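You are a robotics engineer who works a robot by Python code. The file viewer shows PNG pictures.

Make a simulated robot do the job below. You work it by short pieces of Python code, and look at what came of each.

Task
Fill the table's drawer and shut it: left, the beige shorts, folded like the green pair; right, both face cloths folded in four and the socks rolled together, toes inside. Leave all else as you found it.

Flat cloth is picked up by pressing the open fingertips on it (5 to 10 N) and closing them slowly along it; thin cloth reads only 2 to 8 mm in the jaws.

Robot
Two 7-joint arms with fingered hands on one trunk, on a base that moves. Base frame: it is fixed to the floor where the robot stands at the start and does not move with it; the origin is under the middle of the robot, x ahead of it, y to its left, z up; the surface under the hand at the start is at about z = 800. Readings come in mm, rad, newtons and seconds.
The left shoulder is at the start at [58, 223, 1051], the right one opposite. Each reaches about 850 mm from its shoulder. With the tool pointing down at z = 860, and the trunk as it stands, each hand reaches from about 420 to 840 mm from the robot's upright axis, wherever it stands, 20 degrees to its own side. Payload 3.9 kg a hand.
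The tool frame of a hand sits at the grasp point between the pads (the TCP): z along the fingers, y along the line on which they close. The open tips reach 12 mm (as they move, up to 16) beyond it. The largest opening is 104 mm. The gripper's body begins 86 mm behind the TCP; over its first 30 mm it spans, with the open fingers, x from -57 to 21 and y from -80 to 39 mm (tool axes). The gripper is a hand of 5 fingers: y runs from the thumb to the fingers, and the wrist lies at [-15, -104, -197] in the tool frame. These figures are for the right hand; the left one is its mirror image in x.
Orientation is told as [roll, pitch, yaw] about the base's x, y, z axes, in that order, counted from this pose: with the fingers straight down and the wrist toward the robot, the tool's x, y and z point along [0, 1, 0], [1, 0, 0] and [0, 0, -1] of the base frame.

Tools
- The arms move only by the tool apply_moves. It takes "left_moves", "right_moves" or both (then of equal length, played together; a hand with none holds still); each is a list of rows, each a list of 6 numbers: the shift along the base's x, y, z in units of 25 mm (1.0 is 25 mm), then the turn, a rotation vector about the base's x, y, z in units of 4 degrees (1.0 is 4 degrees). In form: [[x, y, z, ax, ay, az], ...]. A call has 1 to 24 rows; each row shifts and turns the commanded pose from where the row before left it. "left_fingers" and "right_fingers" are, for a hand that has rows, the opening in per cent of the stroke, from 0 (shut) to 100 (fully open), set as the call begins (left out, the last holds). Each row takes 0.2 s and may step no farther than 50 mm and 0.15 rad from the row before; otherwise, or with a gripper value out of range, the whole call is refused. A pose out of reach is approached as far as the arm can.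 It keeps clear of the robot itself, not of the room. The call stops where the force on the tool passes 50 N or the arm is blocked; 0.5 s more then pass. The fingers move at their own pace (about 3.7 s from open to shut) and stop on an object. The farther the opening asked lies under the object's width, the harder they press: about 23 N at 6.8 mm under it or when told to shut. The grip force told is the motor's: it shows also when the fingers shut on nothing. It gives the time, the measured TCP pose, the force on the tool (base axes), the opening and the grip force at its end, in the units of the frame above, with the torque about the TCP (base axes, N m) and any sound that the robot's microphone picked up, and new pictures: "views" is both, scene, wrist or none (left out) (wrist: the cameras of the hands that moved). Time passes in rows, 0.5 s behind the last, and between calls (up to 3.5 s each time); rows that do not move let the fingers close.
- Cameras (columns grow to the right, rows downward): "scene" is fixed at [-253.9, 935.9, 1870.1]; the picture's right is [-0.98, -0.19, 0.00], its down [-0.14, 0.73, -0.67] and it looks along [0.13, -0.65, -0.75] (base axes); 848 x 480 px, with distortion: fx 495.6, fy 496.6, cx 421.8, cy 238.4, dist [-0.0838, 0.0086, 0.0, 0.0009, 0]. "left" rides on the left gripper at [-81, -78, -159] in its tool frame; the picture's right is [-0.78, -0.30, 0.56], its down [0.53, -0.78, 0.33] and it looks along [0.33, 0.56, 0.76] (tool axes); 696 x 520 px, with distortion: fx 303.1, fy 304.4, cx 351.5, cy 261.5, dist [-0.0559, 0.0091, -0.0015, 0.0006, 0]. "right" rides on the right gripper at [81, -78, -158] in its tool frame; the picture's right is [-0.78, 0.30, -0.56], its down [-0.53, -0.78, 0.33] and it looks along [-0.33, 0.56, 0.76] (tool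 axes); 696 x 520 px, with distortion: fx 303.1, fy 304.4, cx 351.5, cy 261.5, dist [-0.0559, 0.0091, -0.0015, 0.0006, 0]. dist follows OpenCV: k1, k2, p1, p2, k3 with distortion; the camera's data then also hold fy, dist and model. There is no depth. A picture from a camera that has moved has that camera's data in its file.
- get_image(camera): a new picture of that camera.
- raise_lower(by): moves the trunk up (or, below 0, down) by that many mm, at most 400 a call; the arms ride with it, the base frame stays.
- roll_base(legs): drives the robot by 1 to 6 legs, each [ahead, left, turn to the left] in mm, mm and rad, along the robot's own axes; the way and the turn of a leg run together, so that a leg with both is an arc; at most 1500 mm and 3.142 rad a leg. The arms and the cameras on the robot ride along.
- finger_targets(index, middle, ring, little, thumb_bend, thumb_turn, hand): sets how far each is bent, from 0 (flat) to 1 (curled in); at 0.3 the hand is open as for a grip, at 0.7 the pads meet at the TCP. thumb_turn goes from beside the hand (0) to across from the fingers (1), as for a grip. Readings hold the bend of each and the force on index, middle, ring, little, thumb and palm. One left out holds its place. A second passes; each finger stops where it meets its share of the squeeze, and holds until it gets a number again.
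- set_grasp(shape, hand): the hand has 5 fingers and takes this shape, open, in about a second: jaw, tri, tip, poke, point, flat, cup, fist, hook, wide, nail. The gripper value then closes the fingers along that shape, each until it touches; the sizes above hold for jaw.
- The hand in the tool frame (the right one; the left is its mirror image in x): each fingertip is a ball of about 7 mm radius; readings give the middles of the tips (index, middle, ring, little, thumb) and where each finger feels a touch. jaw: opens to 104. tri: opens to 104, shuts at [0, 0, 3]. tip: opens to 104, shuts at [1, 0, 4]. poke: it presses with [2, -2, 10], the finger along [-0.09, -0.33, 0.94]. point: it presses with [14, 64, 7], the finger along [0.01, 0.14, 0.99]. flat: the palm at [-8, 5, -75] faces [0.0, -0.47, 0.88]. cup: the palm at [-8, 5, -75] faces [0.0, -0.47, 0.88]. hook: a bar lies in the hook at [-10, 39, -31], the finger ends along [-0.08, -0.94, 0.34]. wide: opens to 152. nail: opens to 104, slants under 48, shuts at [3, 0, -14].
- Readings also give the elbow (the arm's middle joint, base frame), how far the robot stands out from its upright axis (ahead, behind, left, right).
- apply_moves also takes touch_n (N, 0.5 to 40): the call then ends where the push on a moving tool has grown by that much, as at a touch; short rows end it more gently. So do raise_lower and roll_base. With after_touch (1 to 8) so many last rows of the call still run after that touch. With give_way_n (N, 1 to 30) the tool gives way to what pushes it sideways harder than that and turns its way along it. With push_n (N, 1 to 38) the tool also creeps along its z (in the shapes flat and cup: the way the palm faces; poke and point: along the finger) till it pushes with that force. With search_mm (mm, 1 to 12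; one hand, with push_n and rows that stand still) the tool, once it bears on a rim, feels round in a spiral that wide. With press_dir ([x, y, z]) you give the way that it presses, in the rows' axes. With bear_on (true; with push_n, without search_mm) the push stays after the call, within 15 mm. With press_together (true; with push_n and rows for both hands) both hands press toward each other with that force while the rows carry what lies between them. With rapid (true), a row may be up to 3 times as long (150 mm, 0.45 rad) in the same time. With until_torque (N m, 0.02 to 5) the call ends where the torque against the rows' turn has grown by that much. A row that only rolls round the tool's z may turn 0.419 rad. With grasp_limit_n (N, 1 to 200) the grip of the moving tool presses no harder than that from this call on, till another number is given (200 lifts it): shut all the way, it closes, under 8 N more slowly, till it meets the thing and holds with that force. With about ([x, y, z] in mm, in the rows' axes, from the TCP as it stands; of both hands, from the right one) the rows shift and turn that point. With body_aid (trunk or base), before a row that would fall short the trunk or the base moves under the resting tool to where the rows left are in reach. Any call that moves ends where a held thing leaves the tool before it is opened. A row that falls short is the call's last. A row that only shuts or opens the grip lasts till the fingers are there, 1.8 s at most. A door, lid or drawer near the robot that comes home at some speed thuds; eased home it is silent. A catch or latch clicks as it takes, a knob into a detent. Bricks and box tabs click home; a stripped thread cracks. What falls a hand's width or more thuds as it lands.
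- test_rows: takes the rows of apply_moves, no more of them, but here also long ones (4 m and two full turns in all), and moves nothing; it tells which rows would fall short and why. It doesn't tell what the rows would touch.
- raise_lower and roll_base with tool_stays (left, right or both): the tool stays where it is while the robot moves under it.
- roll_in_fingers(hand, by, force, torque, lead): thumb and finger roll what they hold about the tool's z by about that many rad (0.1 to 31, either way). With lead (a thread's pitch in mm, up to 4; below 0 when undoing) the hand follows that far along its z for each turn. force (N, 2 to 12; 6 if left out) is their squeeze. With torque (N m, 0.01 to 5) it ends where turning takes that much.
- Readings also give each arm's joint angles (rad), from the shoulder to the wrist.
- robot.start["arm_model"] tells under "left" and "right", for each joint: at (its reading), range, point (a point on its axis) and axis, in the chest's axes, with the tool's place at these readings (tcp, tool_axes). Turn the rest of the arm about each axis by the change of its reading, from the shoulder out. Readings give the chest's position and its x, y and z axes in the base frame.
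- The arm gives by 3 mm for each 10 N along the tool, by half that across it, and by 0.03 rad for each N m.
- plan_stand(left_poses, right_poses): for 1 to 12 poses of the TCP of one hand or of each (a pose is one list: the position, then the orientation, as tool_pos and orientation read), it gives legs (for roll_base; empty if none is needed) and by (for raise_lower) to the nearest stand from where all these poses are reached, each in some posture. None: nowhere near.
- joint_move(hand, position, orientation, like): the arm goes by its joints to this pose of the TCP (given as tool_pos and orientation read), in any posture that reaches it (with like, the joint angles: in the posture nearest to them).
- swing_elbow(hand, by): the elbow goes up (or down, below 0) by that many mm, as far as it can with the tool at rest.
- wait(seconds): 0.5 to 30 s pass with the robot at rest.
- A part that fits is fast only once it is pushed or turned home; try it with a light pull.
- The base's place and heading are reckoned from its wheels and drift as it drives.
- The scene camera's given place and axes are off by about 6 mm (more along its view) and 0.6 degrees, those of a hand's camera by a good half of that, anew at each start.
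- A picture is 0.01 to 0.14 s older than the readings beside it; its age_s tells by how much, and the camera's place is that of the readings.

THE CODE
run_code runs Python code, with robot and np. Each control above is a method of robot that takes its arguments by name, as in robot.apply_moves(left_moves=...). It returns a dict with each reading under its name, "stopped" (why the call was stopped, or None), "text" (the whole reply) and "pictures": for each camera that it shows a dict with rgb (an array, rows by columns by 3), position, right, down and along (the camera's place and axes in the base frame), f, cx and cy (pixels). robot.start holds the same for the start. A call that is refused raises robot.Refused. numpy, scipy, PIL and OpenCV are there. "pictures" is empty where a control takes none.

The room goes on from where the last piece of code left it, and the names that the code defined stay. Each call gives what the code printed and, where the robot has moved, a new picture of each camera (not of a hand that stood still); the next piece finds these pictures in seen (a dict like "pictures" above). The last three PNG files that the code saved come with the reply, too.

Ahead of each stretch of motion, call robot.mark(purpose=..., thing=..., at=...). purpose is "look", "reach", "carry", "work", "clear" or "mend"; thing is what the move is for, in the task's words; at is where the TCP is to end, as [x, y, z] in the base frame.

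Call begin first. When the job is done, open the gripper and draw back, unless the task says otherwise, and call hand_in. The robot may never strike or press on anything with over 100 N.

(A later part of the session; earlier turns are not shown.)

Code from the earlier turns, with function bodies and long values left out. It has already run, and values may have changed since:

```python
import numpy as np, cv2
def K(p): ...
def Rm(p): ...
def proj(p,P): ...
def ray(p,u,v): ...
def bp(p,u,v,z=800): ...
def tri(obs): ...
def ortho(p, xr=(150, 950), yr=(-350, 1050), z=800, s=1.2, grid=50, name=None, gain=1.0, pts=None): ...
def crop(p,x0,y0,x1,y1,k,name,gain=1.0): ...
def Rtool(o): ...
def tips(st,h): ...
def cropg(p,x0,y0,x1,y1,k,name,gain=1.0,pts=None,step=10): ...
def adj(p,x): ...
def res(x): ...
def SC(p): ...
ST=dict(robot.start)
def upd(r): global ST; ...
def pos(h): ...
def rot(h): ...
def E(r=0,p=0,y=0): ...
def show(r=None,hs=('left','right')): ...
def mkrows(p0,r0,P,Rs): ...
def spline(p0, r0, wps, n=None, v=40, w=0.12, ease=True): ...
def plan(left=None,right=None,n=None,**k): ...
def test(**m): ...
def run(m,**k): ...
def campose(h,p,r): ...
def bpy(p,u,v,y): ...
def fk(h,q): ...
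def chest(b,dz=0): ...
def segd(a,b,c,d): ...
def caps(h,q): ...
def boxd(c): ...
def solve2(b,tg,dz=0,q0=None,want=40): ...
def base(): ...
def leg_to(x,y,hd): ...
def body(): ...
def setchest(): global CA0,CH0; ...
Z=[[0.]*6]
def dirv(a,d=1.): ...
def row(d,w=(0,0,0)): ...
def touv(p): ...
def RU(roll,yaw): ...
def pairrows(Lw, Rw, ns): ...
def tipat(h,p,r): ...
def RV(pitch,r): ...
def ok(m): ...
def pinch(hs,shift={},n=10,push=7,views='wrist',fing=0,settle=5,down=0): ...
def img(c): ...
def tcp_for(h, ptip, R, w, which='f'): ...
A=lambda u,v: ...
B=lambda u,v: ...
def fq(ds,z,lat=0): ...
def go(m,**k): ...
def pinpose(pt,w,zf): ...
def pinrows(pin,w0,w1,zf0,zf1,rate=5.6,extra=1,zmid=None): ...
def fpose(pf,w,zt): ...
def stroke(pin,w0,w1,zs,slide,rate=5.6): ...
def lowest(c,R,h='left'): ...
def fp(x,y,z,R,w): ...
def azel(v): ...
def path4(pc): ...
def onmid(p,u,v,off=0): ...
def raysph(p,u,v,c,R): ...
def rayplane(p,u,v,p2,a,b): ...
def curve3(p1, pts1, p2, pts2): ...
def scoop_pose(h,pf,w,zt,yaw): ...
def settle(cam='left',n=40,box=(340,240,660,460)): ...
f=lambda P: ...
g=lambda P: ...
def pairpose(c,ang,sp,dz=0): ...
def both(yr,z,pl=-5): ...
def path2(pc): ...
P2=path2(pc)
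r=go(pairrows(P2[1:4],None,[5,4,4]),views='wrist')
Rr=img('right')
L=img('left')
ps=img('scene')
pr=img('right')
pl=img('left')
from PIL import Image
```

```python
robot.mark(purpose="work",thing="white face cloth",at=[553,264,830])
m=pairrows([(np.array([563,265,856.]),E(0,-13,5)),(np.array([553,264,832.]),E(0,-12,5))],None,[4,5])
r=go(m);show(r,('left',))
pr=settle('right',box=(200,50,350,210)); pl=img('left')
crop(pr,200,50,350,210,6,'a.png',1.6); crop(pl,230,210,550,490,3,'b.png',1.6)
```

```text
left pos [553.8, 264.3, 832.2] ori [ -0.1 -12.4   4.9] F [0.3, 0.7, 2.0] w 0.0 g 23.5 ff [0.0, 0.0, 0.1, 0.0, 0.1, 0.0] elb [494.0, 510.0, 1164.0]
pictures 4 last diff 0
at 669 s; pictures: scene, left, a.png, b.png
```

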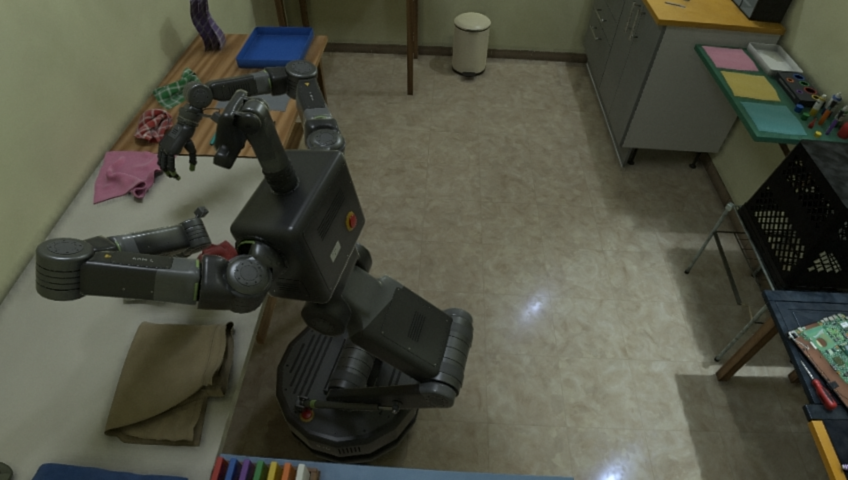

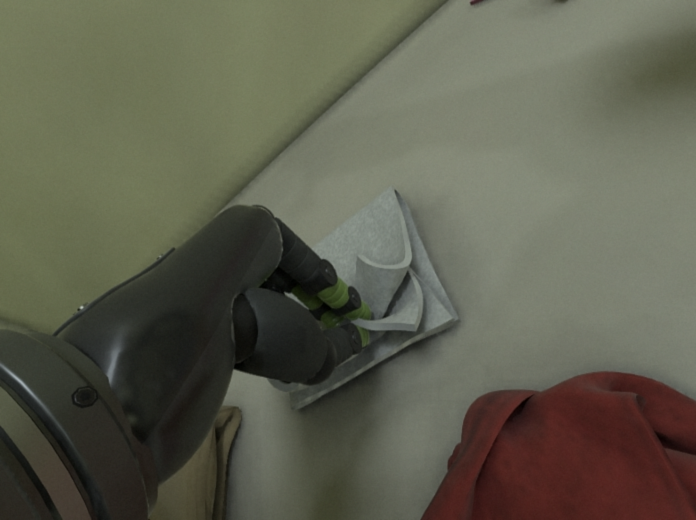

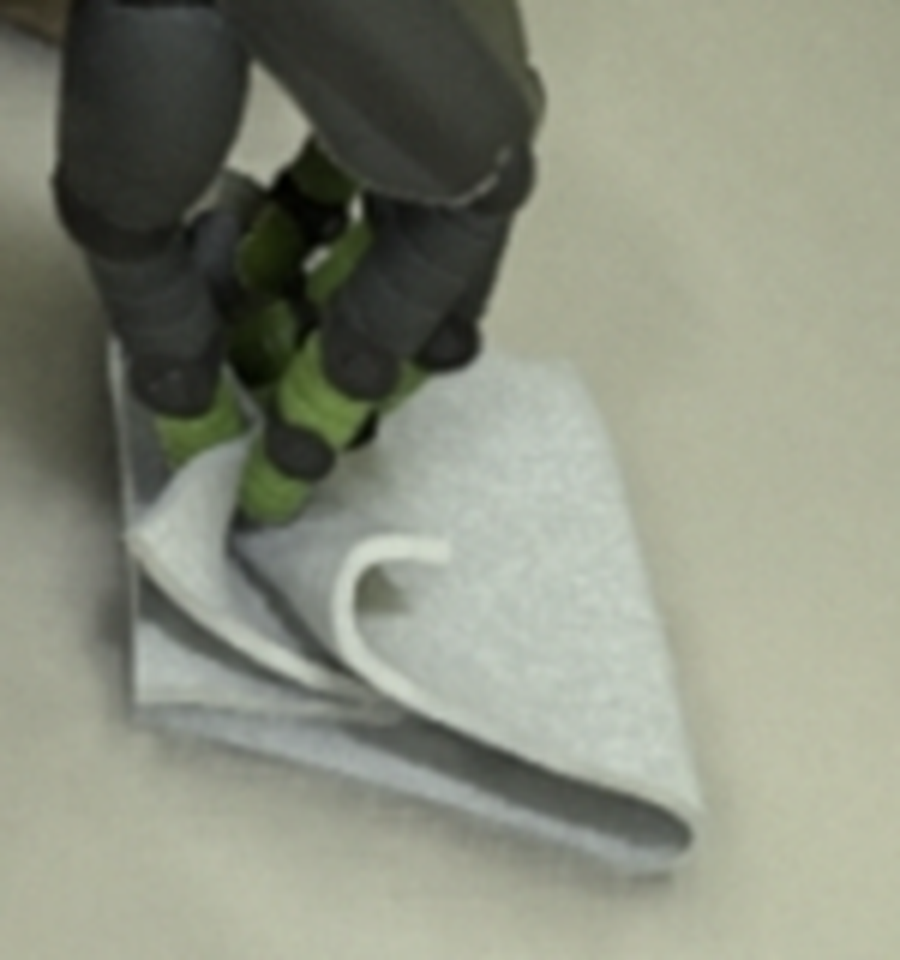

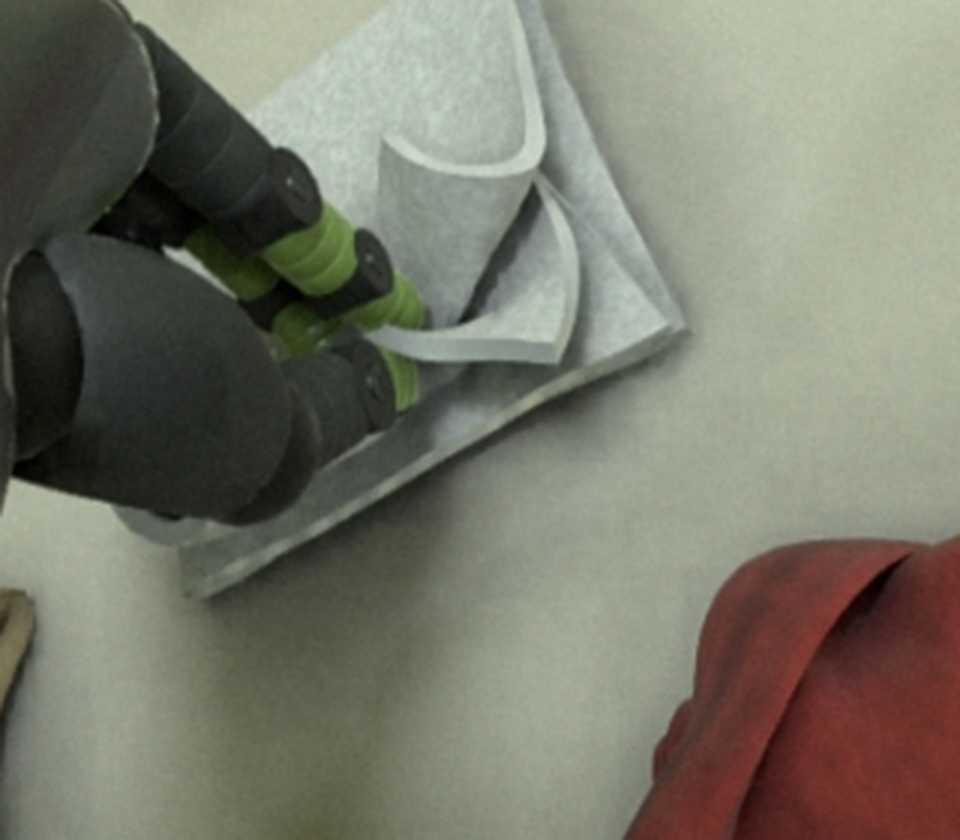

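```python
robot.mark(purpose="clear",thing="white face cloth",at=[540,263,900])
d=dirv(5,-15)
r=upd(robot.apply_moves(left_moves=[row(d/5+np.array([0,0,-0.4]))]*5+Z,left_fingers=26));show(r,('left',))
p0=pos('left')
m=pairrows([(p0+[-1,0,25],None),(p0+[0,0,70],None)],None,[3,3])
r=go(m);show(r,('left',))
pr=settle('right',box=(200,50,350,210)); pl=img('left')
crop(pr,200,50,350,210,6,'a.png',1.6); crop(pl,230,210,550,490,3,'b.png',1.6)
```

```text
left pos [542.9, 261.1, 830.5] ori [ -0.1 -11.9   4.9] F [0.4, 0.5, 0.9] w 26.7 g 0.1 ff [0.1, 0.0, 0.1, 0.0, 0.0, 0.0] elb [497.0, 503.0, 1162.0]
Traceback (most recent call last):
  File "code236", line 6, in <module>
    r=go(m);show(r,('left',))
  File "code84", line 15, in go
    if 'fall short' in t: raise RuntimeError(t[:700])
                          ^^^^^^^^^^^^^^^^^^^^^^^^^^^
RuntimeError: left hand would fall short: row 3 (row 3: joint 4 at its end (1 is at the shoulder); short by 11.0 mm and 0.0 rad; another posture of the arm reaches the last pose; with body_aid the robot looks for a place from which the rows are in reach)
left fingertips at the last pose, as now bent (base frame): [[565.0, 257.0, 900.0], [563.0, 274.0, 901.0], [562.0, 291.0, 905.0], [559.0, 306.0, 917.0], [523.0, 260.0, 893.0]]
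at 671 s; pictures: scene, left
```

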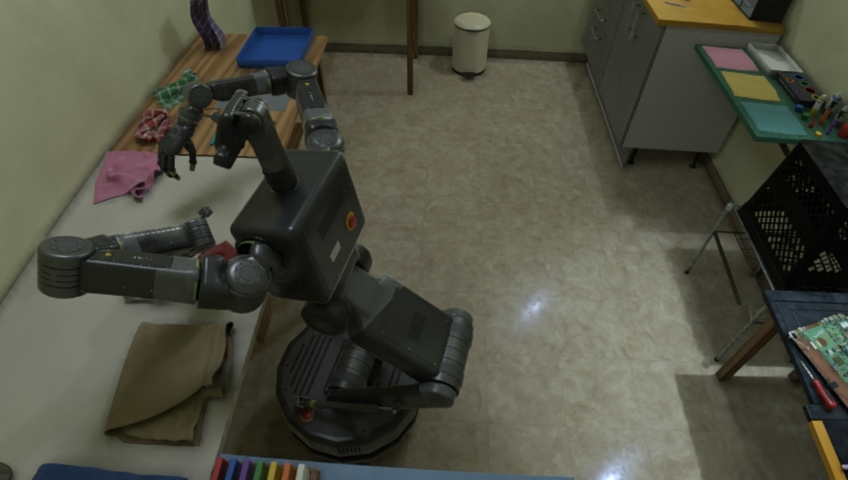

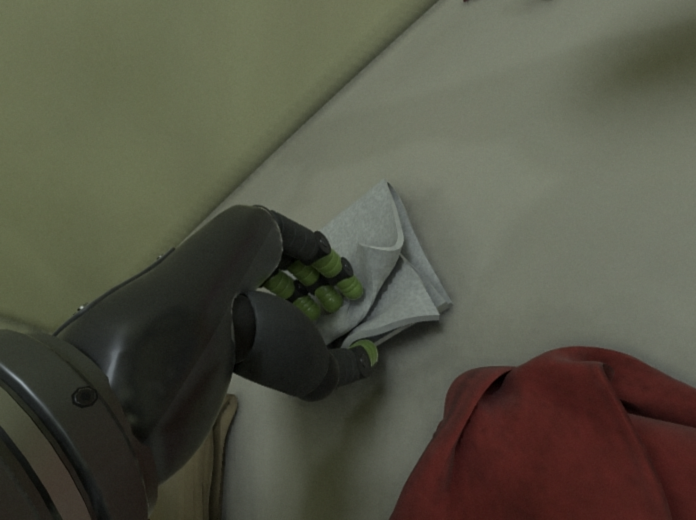

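```python
pr=settle('right',box=(200,50,350,210)); pl=img('left')
crop(pr,200,50,350,210,6,'a.png',1.6); crop(pl,230,160,510,420,3.5,'b.png',1.6)
p0=pos('left')
for pit,dx in ((-12,0),(-18,0),(-20,6),(-24,10)):
    m=pairrows([(p0+[0,0,22],None),(p0+[dx,0,55],E(0,pit,5))],None,[3,3])
    print(pit,robot.test_rows(**m)['text'][:200])
```

```text
pictures 13 last diff 0
-12 every row is in reach
left fingertips at the last pose, as now bent (base frame): [[565.0, 257.0, 886.0], [563.0, 274.0, 886.0], [562.0, 291.0, 890.0], [559.0, 306.0, 902.0], [523.0, 260.0, 878.0]]
-18 left hand would fall short: row 4, 5, 6 (row 4: joint 4 at its end (1 is at the shoulder); short by 10.0 mm and 0.035 rad; the last pose is in reach with the trunk moved by 50.0 mm; with body_aid the 
-20 left hand would fall short: row 4, 5, 6 (row 4: joint 4 at its end (1 is at the shoulder); short by 10.0 mm and 0.052 rad; the last pose is in reach with the trunk moved by 50.0 mm; with body_aid the 
-24 left hand would fall short: row 4, 5, 6 (row 4: joint 4 at its end (1 is at the shoulder); short by 10.0 mm and 0.07 rad; the last pose is in reach with the trunk moved by 50.0 mm; with body_aid the r
at 671 s; pictures: scene, a.png, b.png
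```

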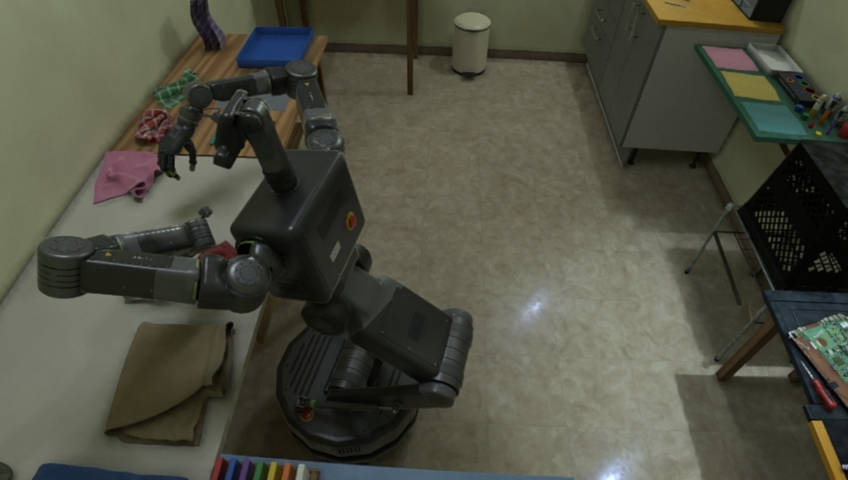

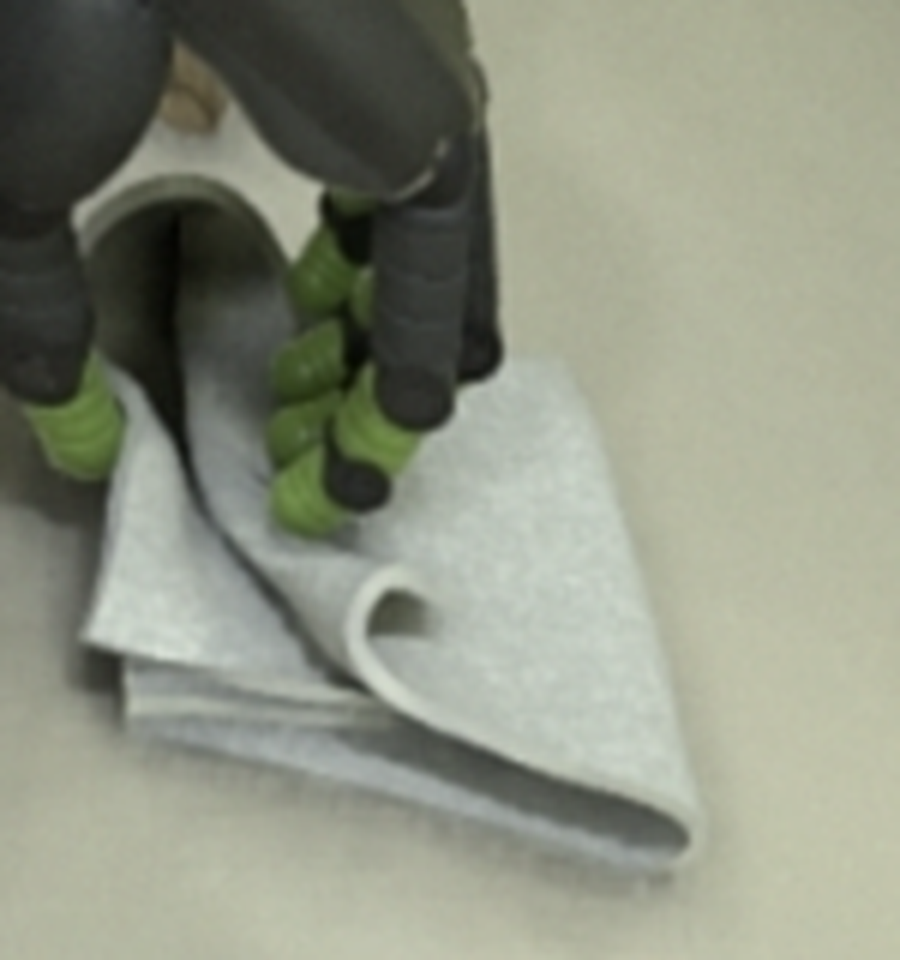

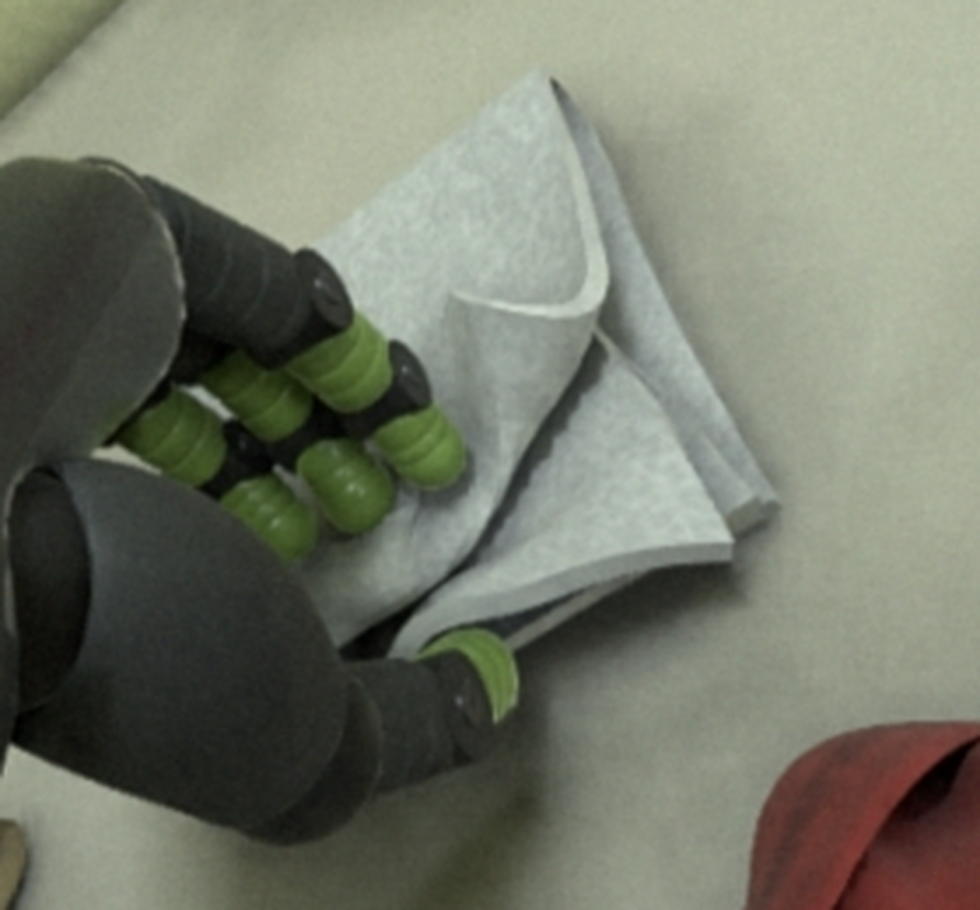

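```python
p0=pos('left')
m=pairrows([(p0+[-11,-1,7],E(0,-10,5)),(p0+[-17,-1.5,26],E(0,-6,5)),(p0+[-8,-1,58],E(0,-2,5))],None,[4,3,3])
r=go(m);show(r,('left',))
pr=settle('right',box=(200,50,350,210)); pl=img('left')
crop(pr,200,50,350,210,6,'a.png',1.6); crop(pl,260,160,560,460,3.2,'b.png',1.6)
```

```text
Traceback (most recent call last):
  File "code238", line 3, in <module>
    r=go(m);show(r,('left',))
  File "code84", line 15, in go
    if 'fall short' in t: raise RuntimeError(t[:700])
                          ^^^^^^^^^^^^^^^^^^^^^^^^^^^
RuntimeError: left hand would fall short: row 3 (row 3: joint 4 at its end (1 is at the shoulder); short by 5.0 mm and 0.0 rad; another posture of the arm reaches the last pose; with body_aid the robot looks for a place from which the rows are in reach)
left fingertips at the last pose, as now bent (base frame): [[556.0, 256.0, 885.0], [555.0, 273.0, 885.0], [554.0, 290.0, 889.0], [553.0, 305.0, 901.0], [514.0, 259.0, 884.0]]
at 671 s; pictures: scene
```

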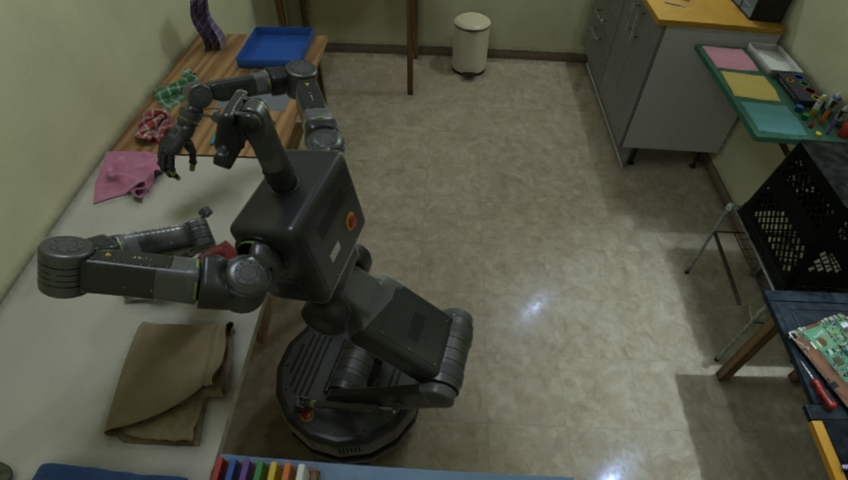

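```python
p0=pos('left')
for a,b,c in ((-6,-1,2),(-4,1,3),(-2,3,5)):
    m=pairrows([(p0+[-11,-1,8],E(0,a,5)),(p0+[-16,-1.5,27],E(0,b,5)),(p0+[-6,-1,58],E(0,c,5))],None,[4,3,3])
    t=robot.test_rows(**m)['text'];print(a,t[:150])
    if 'fall short' not in t: break
r=go(m);show(r,('left',))
pr=settle('right',box=(200,50,350,210)); pl=img('left')
crop(pr,200,50,350,210,6,'a.png',1.6); crop(pl,260,160,560,460,3.2,'b.png',1.6)
```

```text
-6 every row is in reach
left fingertips at the last pose, as now bent (base frame): [[558.0, 256.0, 884.0], [557.0, 273.0, 884.0], [556.0, 290.0, 888.0]
left pos [537.5, 260.6, 888.3] ori [0.1 1.8 5.2] F [0.4, 0.1, 0.3] w 26.6 g 0.1 ff [0.0, 0.1, 0.0, 0.0, 0.0, 0.1] elb [456.0, 549.0, 1199.0]
pictures 25 last diff 0
at 673 s; pictures: scene, left, a.png, b.png
```

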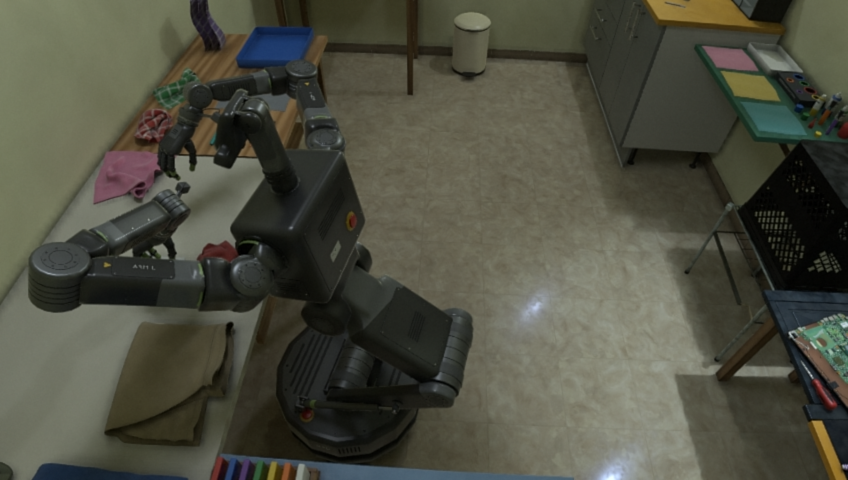

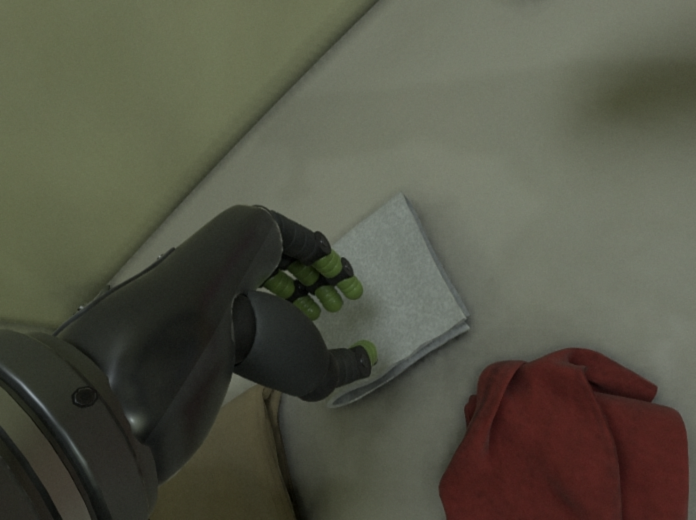

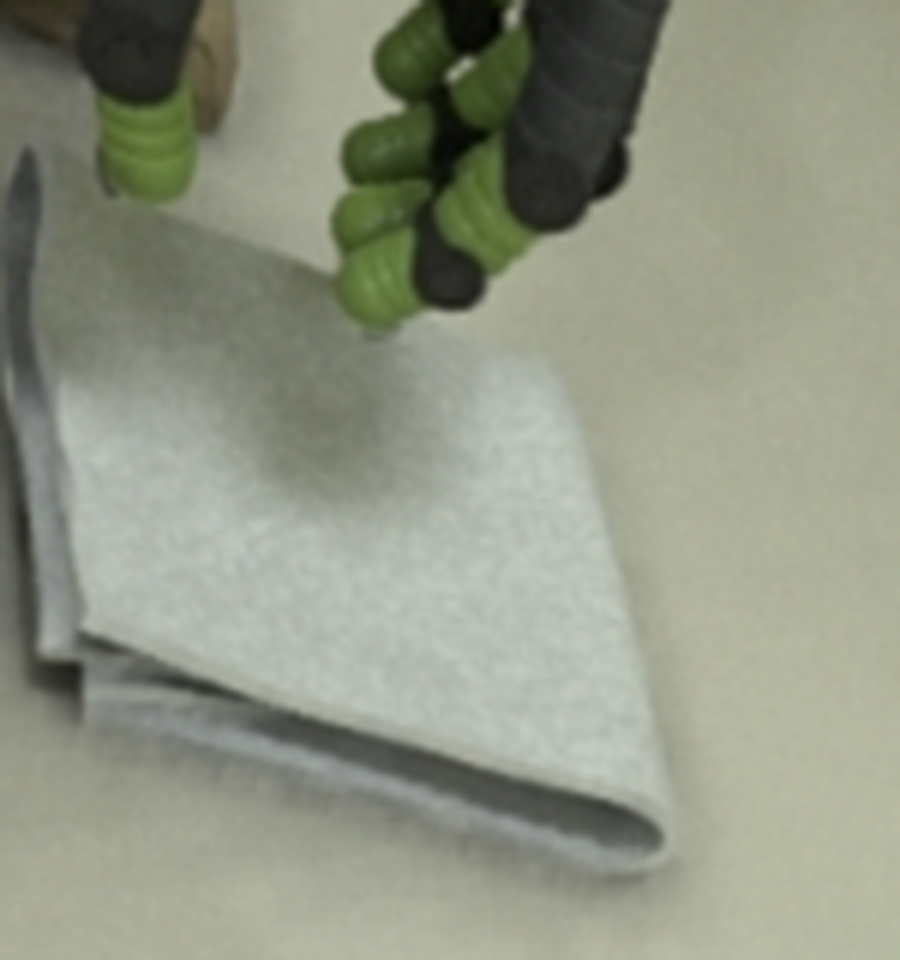

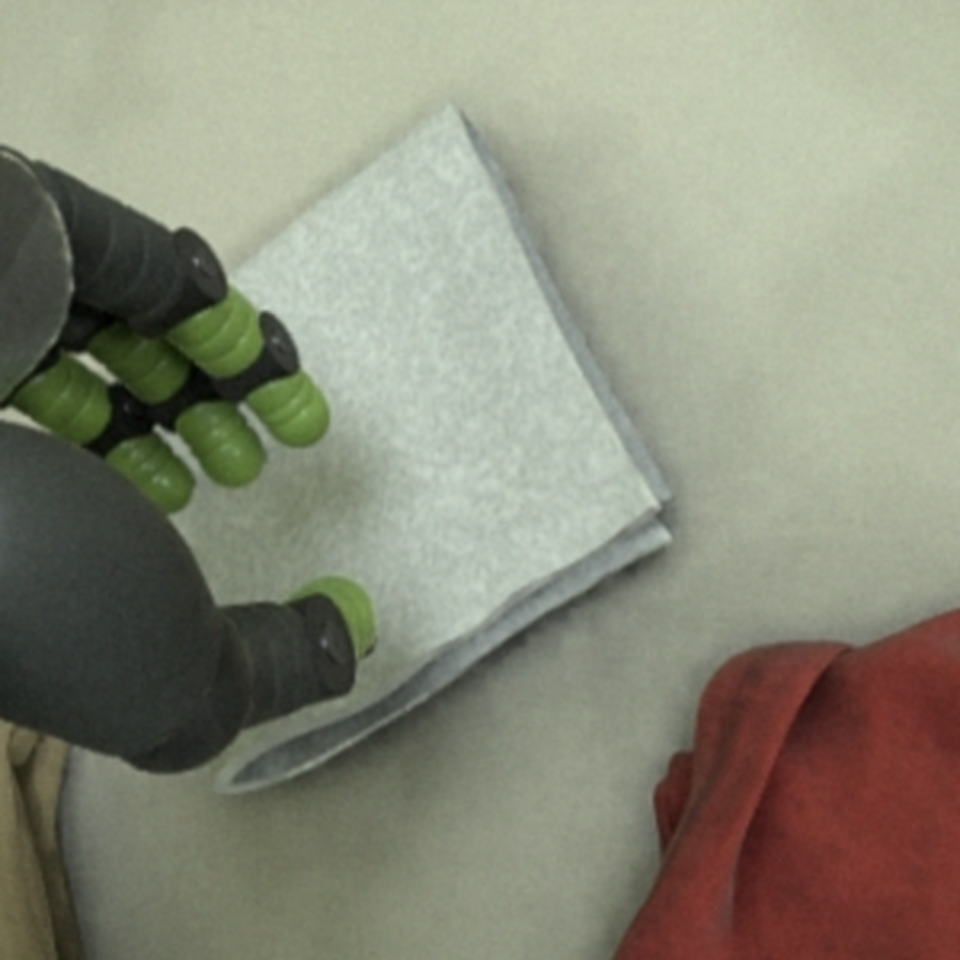

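```python
ps=img('scene');pr=img('right');pl=img('left')
ortho(SC(ps),(700,1100),(-300,150),803,2.2,name='a.png',gain=1.5)
ortho(pl,(330,750),(80,480),812,2.2,name='b.png',gain=1.5)
ortho(pr,(650,1100),(-300,150),803,2.0,name='c.png',gain=1.5)
print(base(), ST['left_joints'] if 'left_joints' in ST else list(ST.keys()))
```

```text
[ 1.317e+02  1.831e+02 -1.010e-01] ['stopped', 'text', 'time', 'left_tool_pos', 'left_orientation', 'left_wrist_force', 'left_torque', 'left_width', 'left_grasp_force', 'left_shape', 'left_bend', 'left_finger forces', 'left_fingertips', 'left_joint angles', 'left_elbow', 'right_tool_pos', 'right_orientation', 'right_wrist_force', 'right_torque', 'right_width', 'right_grasp_force', 'right_shape', 'right_bend', 'right_finger forces', 'right_fingertips', 'right_joint angles', 'right_elbow', 'trunk travel left (down, up)', 'robot x, y, heading', 'stands out', 'chest position', 'chest axes', 'pictures', 'arm_model', "left joints allow a turn about the tool's z of", "right joints allow a turn about the tool's z of", 'left_mean force', 'right_mean force', 'left_touch', 'left hand out of reach, approached as far as the arm can', 'right_touch', 'stopped in row 4 (right hand)']
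at 673 s; pictures: a.png, b.png, c.png
```

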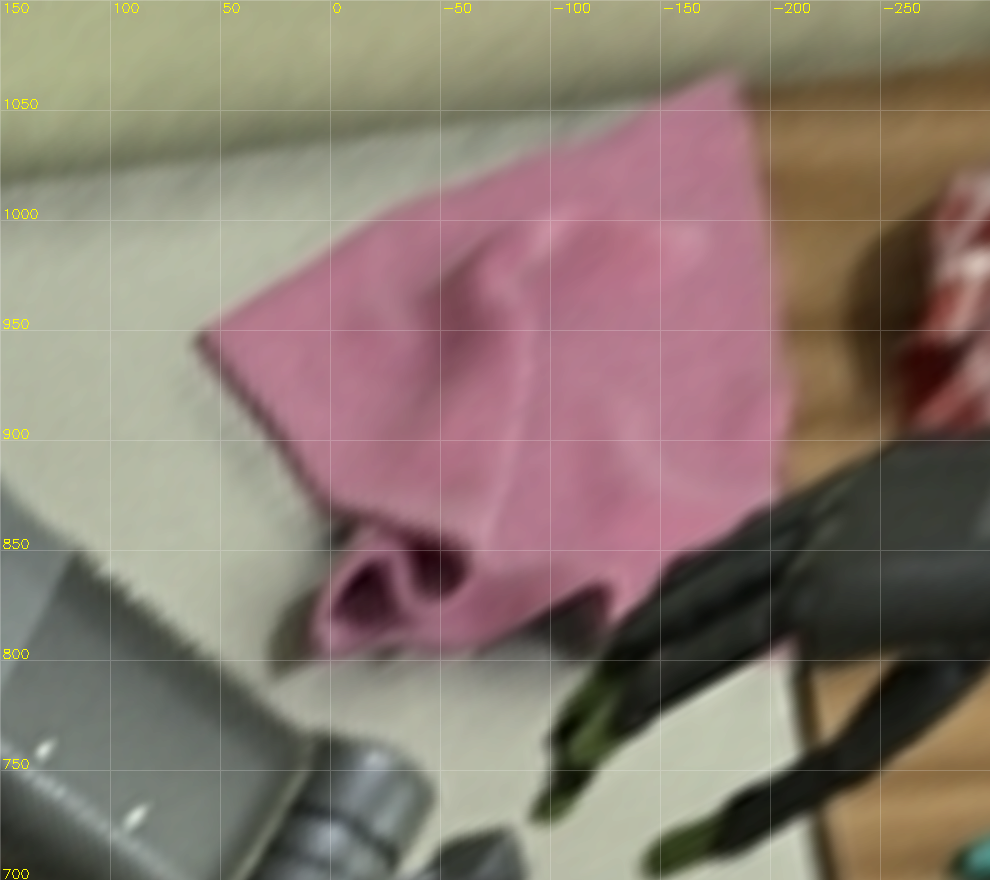

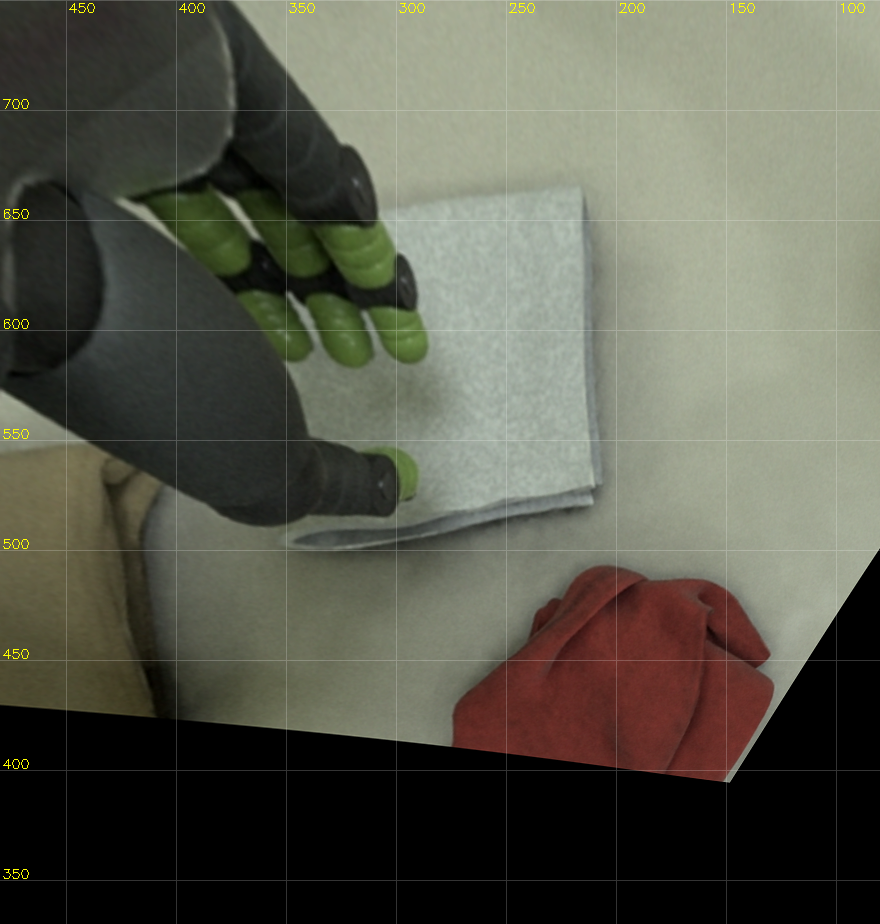

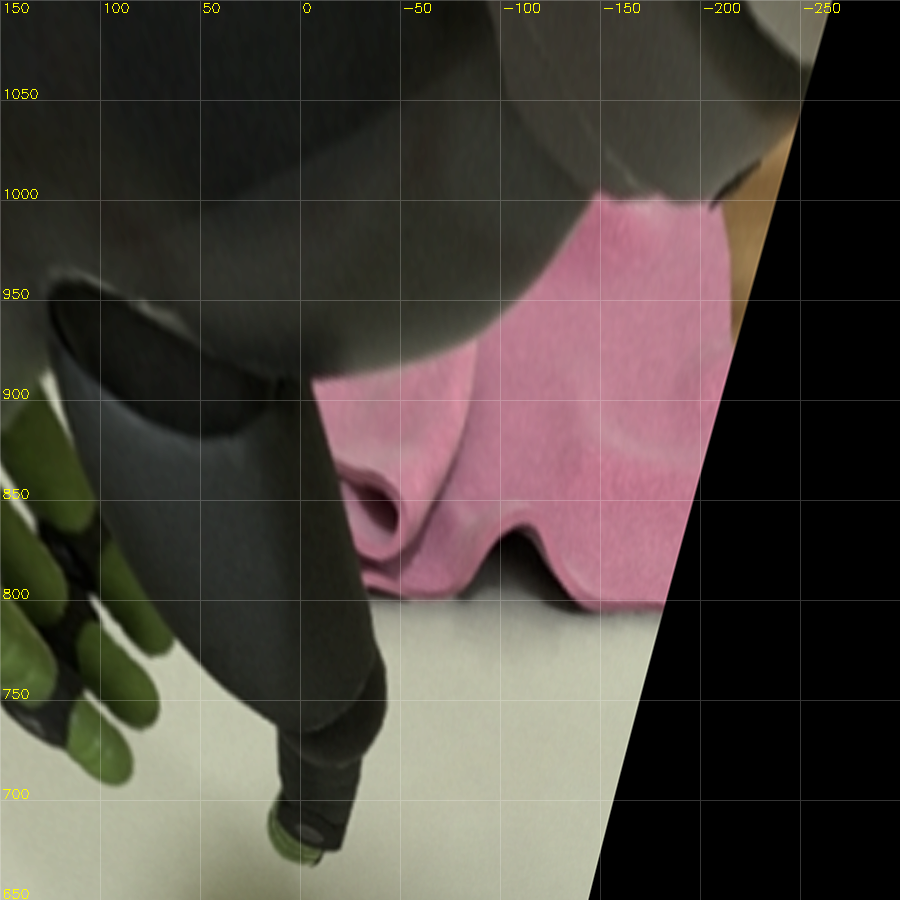

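```python
robot.mark(purpose="reach",thing="pink face cloth",at=[750,10,915])
r=upd(robot.roll_base(legs=[leg_to(122,-65,0)]));print(r['stopped'],base());show(r)
m=pairrows([(np.array([640,35,915.]),E(0,-4,-5)),(np.array([745,15,915.]),E(0,-8,-20))],[(np.array([670,-200,930.]),E(0,-6,45)),(np.array([765,-185,905.]),E(0,-4,20))],[5,5])
print(robot.test_rows(**m)['text'][:600])
```

```text
None [ 1.193e+02 -6.710e+01 -4.000e-03]
left pos [519.1, 47.7, 888.3] ori [ 0.2  1.7 10.8] F [0.2, 0.1, 0.4] w 26.6 g 0.0 ff [0.0, 0.0, 0.1, 0.0, 0.0, 0.0] elb [411.0, 327.0, 1199.0]
right pos [608.0, -215.4, 939.7] ori [-0.2 -8.1 70.9] F [-0.2, 0.0, 0.7] w 36.5 g 0.0 ff [0.0, 0.0, 0.1, 0.1, 0.0, 0.0] elb [369.0, -558.0, 1073.0]
every row is in reach
left fingertips at the last pose, as now bent (base frame): [[762.0, 3.0, 914.0], [769.0, 18.0, 914.0], [775.0, 34.0, 918.0], [779.0, 49.0, 930.0], [726.0, 22.0, 909.0]]
right fingertips at the last pose, as now bent (base frame): [[787.0, -170.0, 903.0], [793.0, -186.0, 903.0], [799.0, -202.0, 907.0], [805.0, -216.0, 919.0], [740.0, -194.0, 900.0]]
at 675 s; pictures: scene, right, left
```

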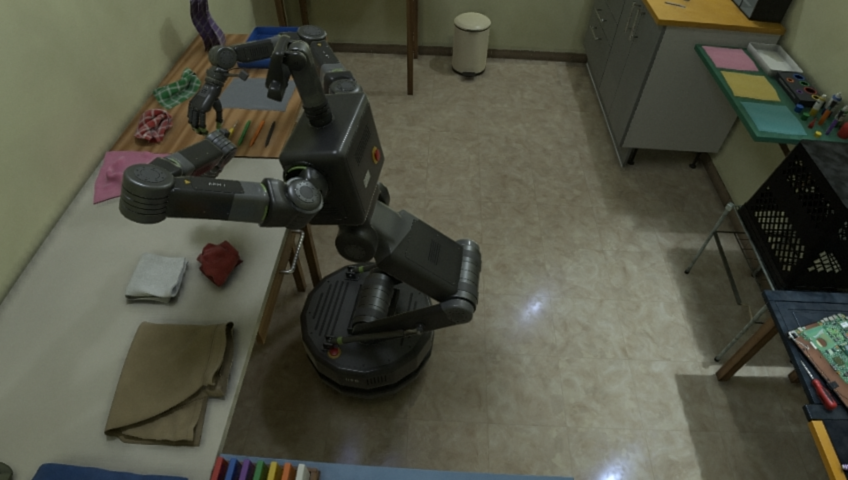

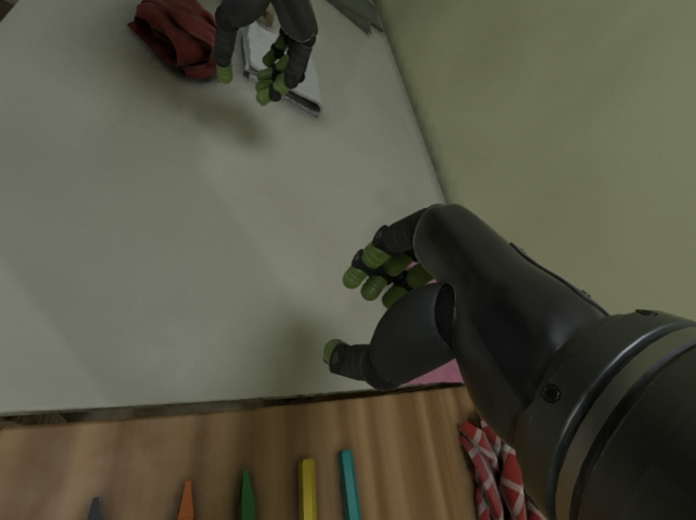

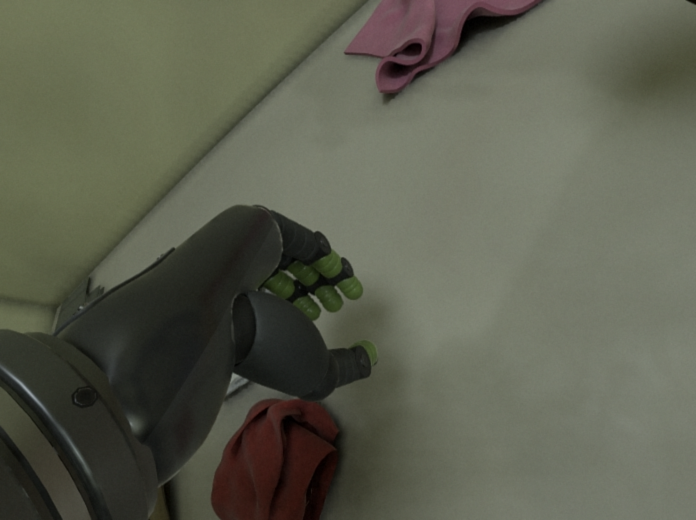

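```python
PL0=seen['left']
m=pairrows([(np.array([640,40,912.]),E(0,-4,-5)),(np.array([735,25,905.]),E(0,-8,-20))],[(np.array([680,-200,925.]),E(0,-6,45)),(np.array([755,-190,900.]),E(0,-4,20))],[5,5])
r=go(m,left_fingers=30,right_fingers=30);show(r)
PL1=img('left');PR1=img('right')
ortho(PL1,(740,1060),(-240,100),803,2.8,name='a.png',gain=1.6)
ortho(PR1,(700,1020),(-280,60),803,2.8,name='b.png',gain=1.6)
```

```text
left pos [735.6, 25.1, 904.5] ori [ -0.2  -8.2 -19.8] F [0.2, 0.6, 0.2] w 29.8 g 0.1 ff [0.0, 0.0, 0.0, 0.0, 0.1, 0.1] elb [440.0, 324.0, 1150.0]
right pos [755.8, -190.3, 899.8] ori [-0.2 -4.  20.3] F [-0.3, -0.4, 1.2] w 32.9 g 0.0 ff [0.1, 0.1, 0.0, 0.1, 0.1, 0.0] elb [447.0, -472.0, 1101.0]
at 678 s; pictures: scene, right, left, a.png, b.png
```

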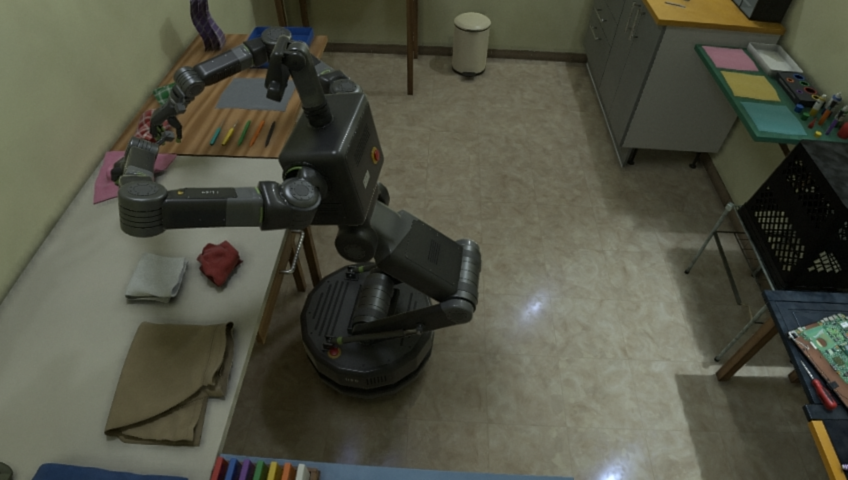

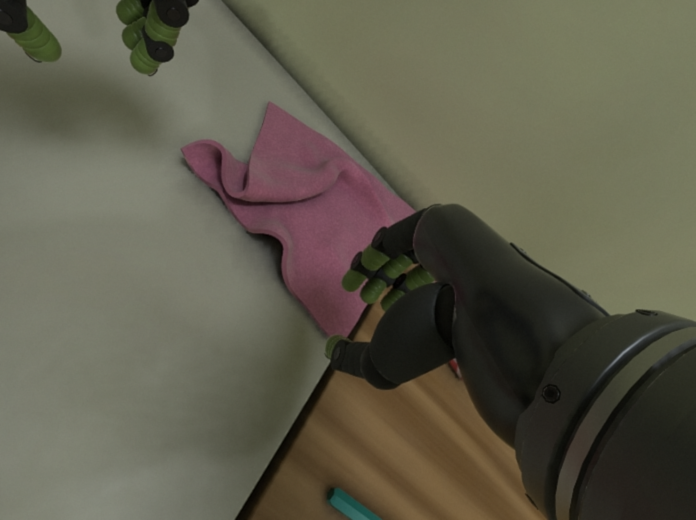

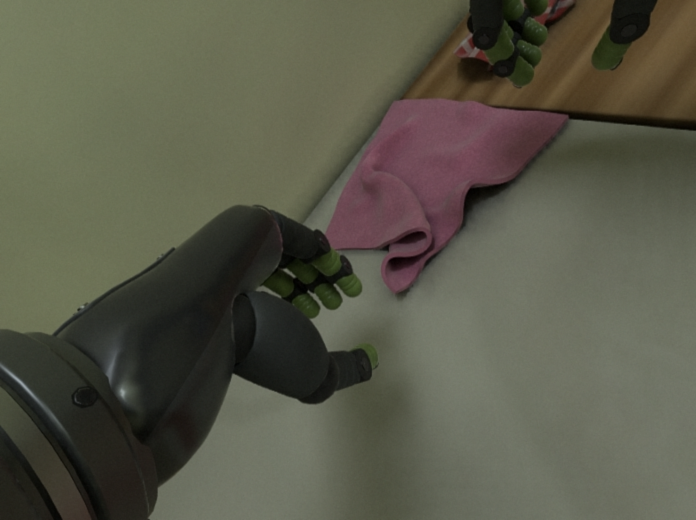

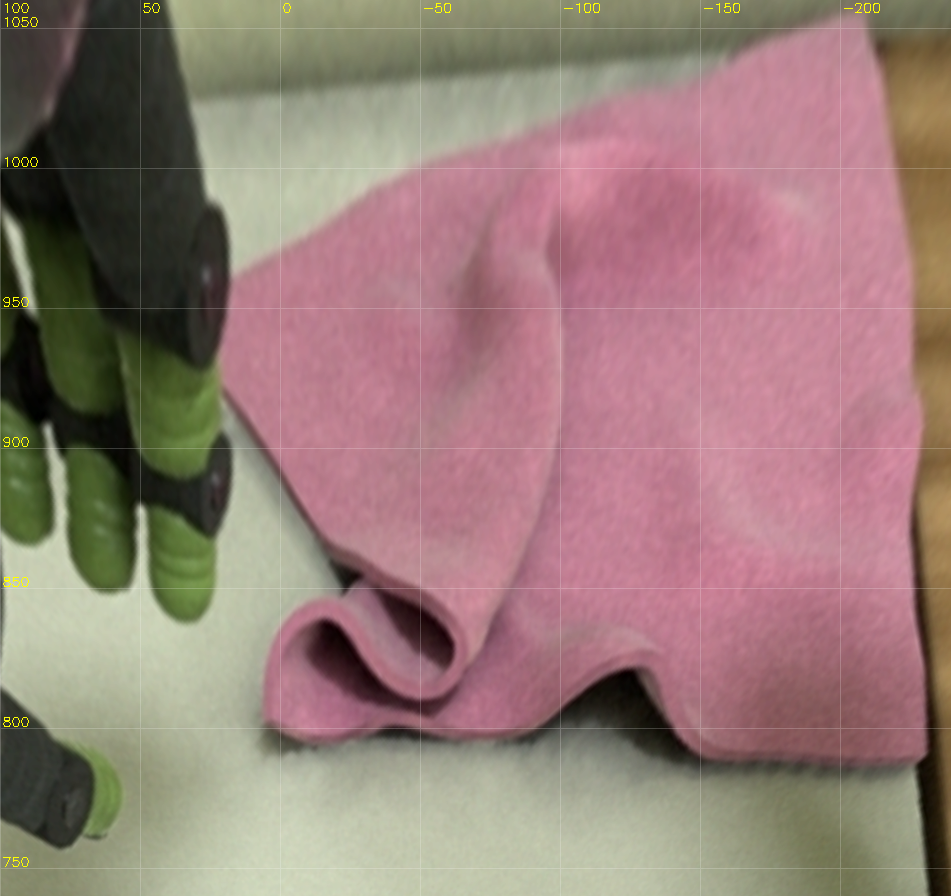

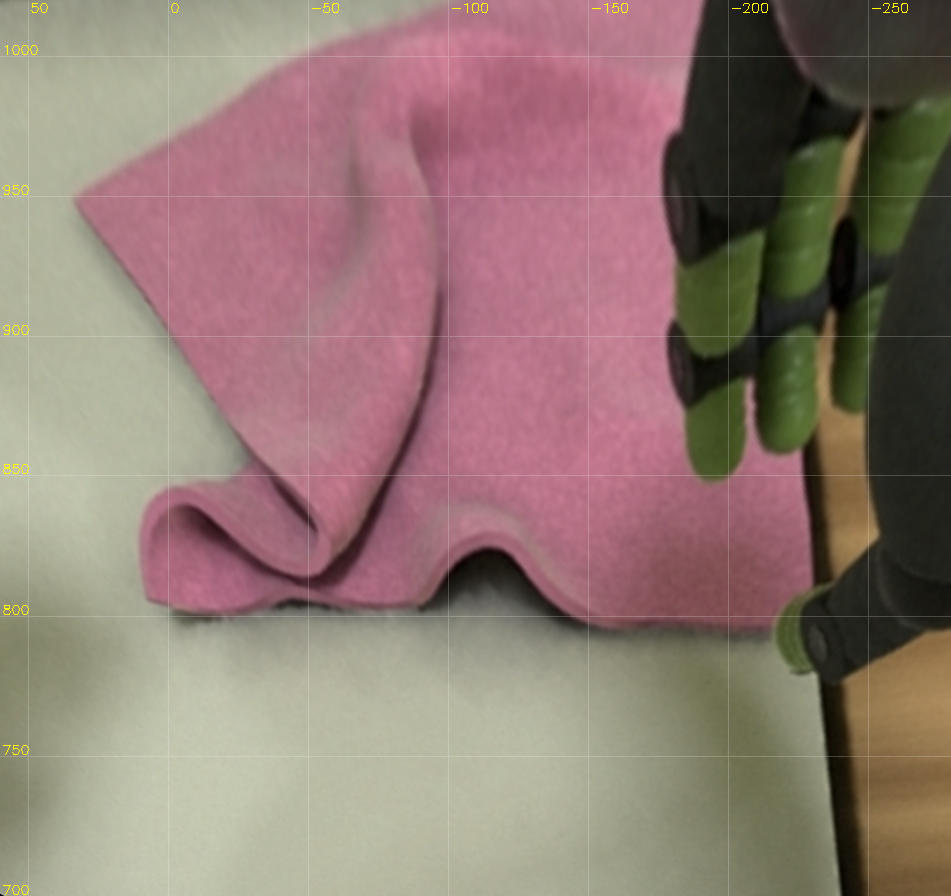

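```python
RR=E(0,-1,20);RL=E(0,-16,-20)
cR=tcp_for('right',[808,-203,813],RR,32,'t');cL=tcp_for('left',[930,-3,811.5],RL,22,'t')
print(cR,cL)
robot.mark(purpose="reach",thing="pink face cloth",at=[float(x) for x in cR])
m=pairrows([(np.array([850,8,895.]),E(0,-13,-20)),(cL+[-6,2,35],RL),(cL+[0,0,7],RL)],[(cR+[-35,2,65],E(0,-2,20)),(cR+[-2,0,30],RR),(cR+[0,0,6],RR)],[4,4,3])
r=go(m,left_fingers=21);show(r)
print(np.round(tips(ST,'left')),np.round(tips(ST,'right')))
PL2=img('left');PR2=img('right')
crop(PL2,250,200,550,450,3,'a.png',1.6);crop(PR2,200,180,500,430,3,'b.png',1.6)
```

```text
[ 830.51638823 -194.8047049   815.41855314] [946.64449115  -9.05809934 818.65963315]
Traceback (most recent call last):
  File "code243", line 6, in <module>
    r=go(m,left_fingers=21);show(r)
  File "code84", line 15, in go
    if 'fall short' in t: raise RuntimeError(t[:700])
                          ^^^^^^^^^^^^^^^^^^^^^^^^^^^
RuntimeError: left hand would fall short: row 11 (row 11: the arm is stretched; short by 10.0 mm and 0.0 rad; the last pose is in reach with the trunk moved by -150.0 mm; with body_aid the robot looks for a place from which the rows are in reach)
left fingertips at the last pose, as now bent (base frame): [[965.0, -22.0, 828.0], [971.0, -6.0, 828.0], [977.0, 10.0, 832.0], [980.0, 24.0, 844.0], [926.0, -2.0, 817.0]]
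right fingertips at the last pose, as now bent (base frame): [[850.0, -181.0, 818.0], [855.0, -197.0, 818.0], [861.0, -213.0, 822.0], [868.0, -226.0, 834.0], [807.0, -202.0, 819.0]]
at 678 s; pictures: scene
```

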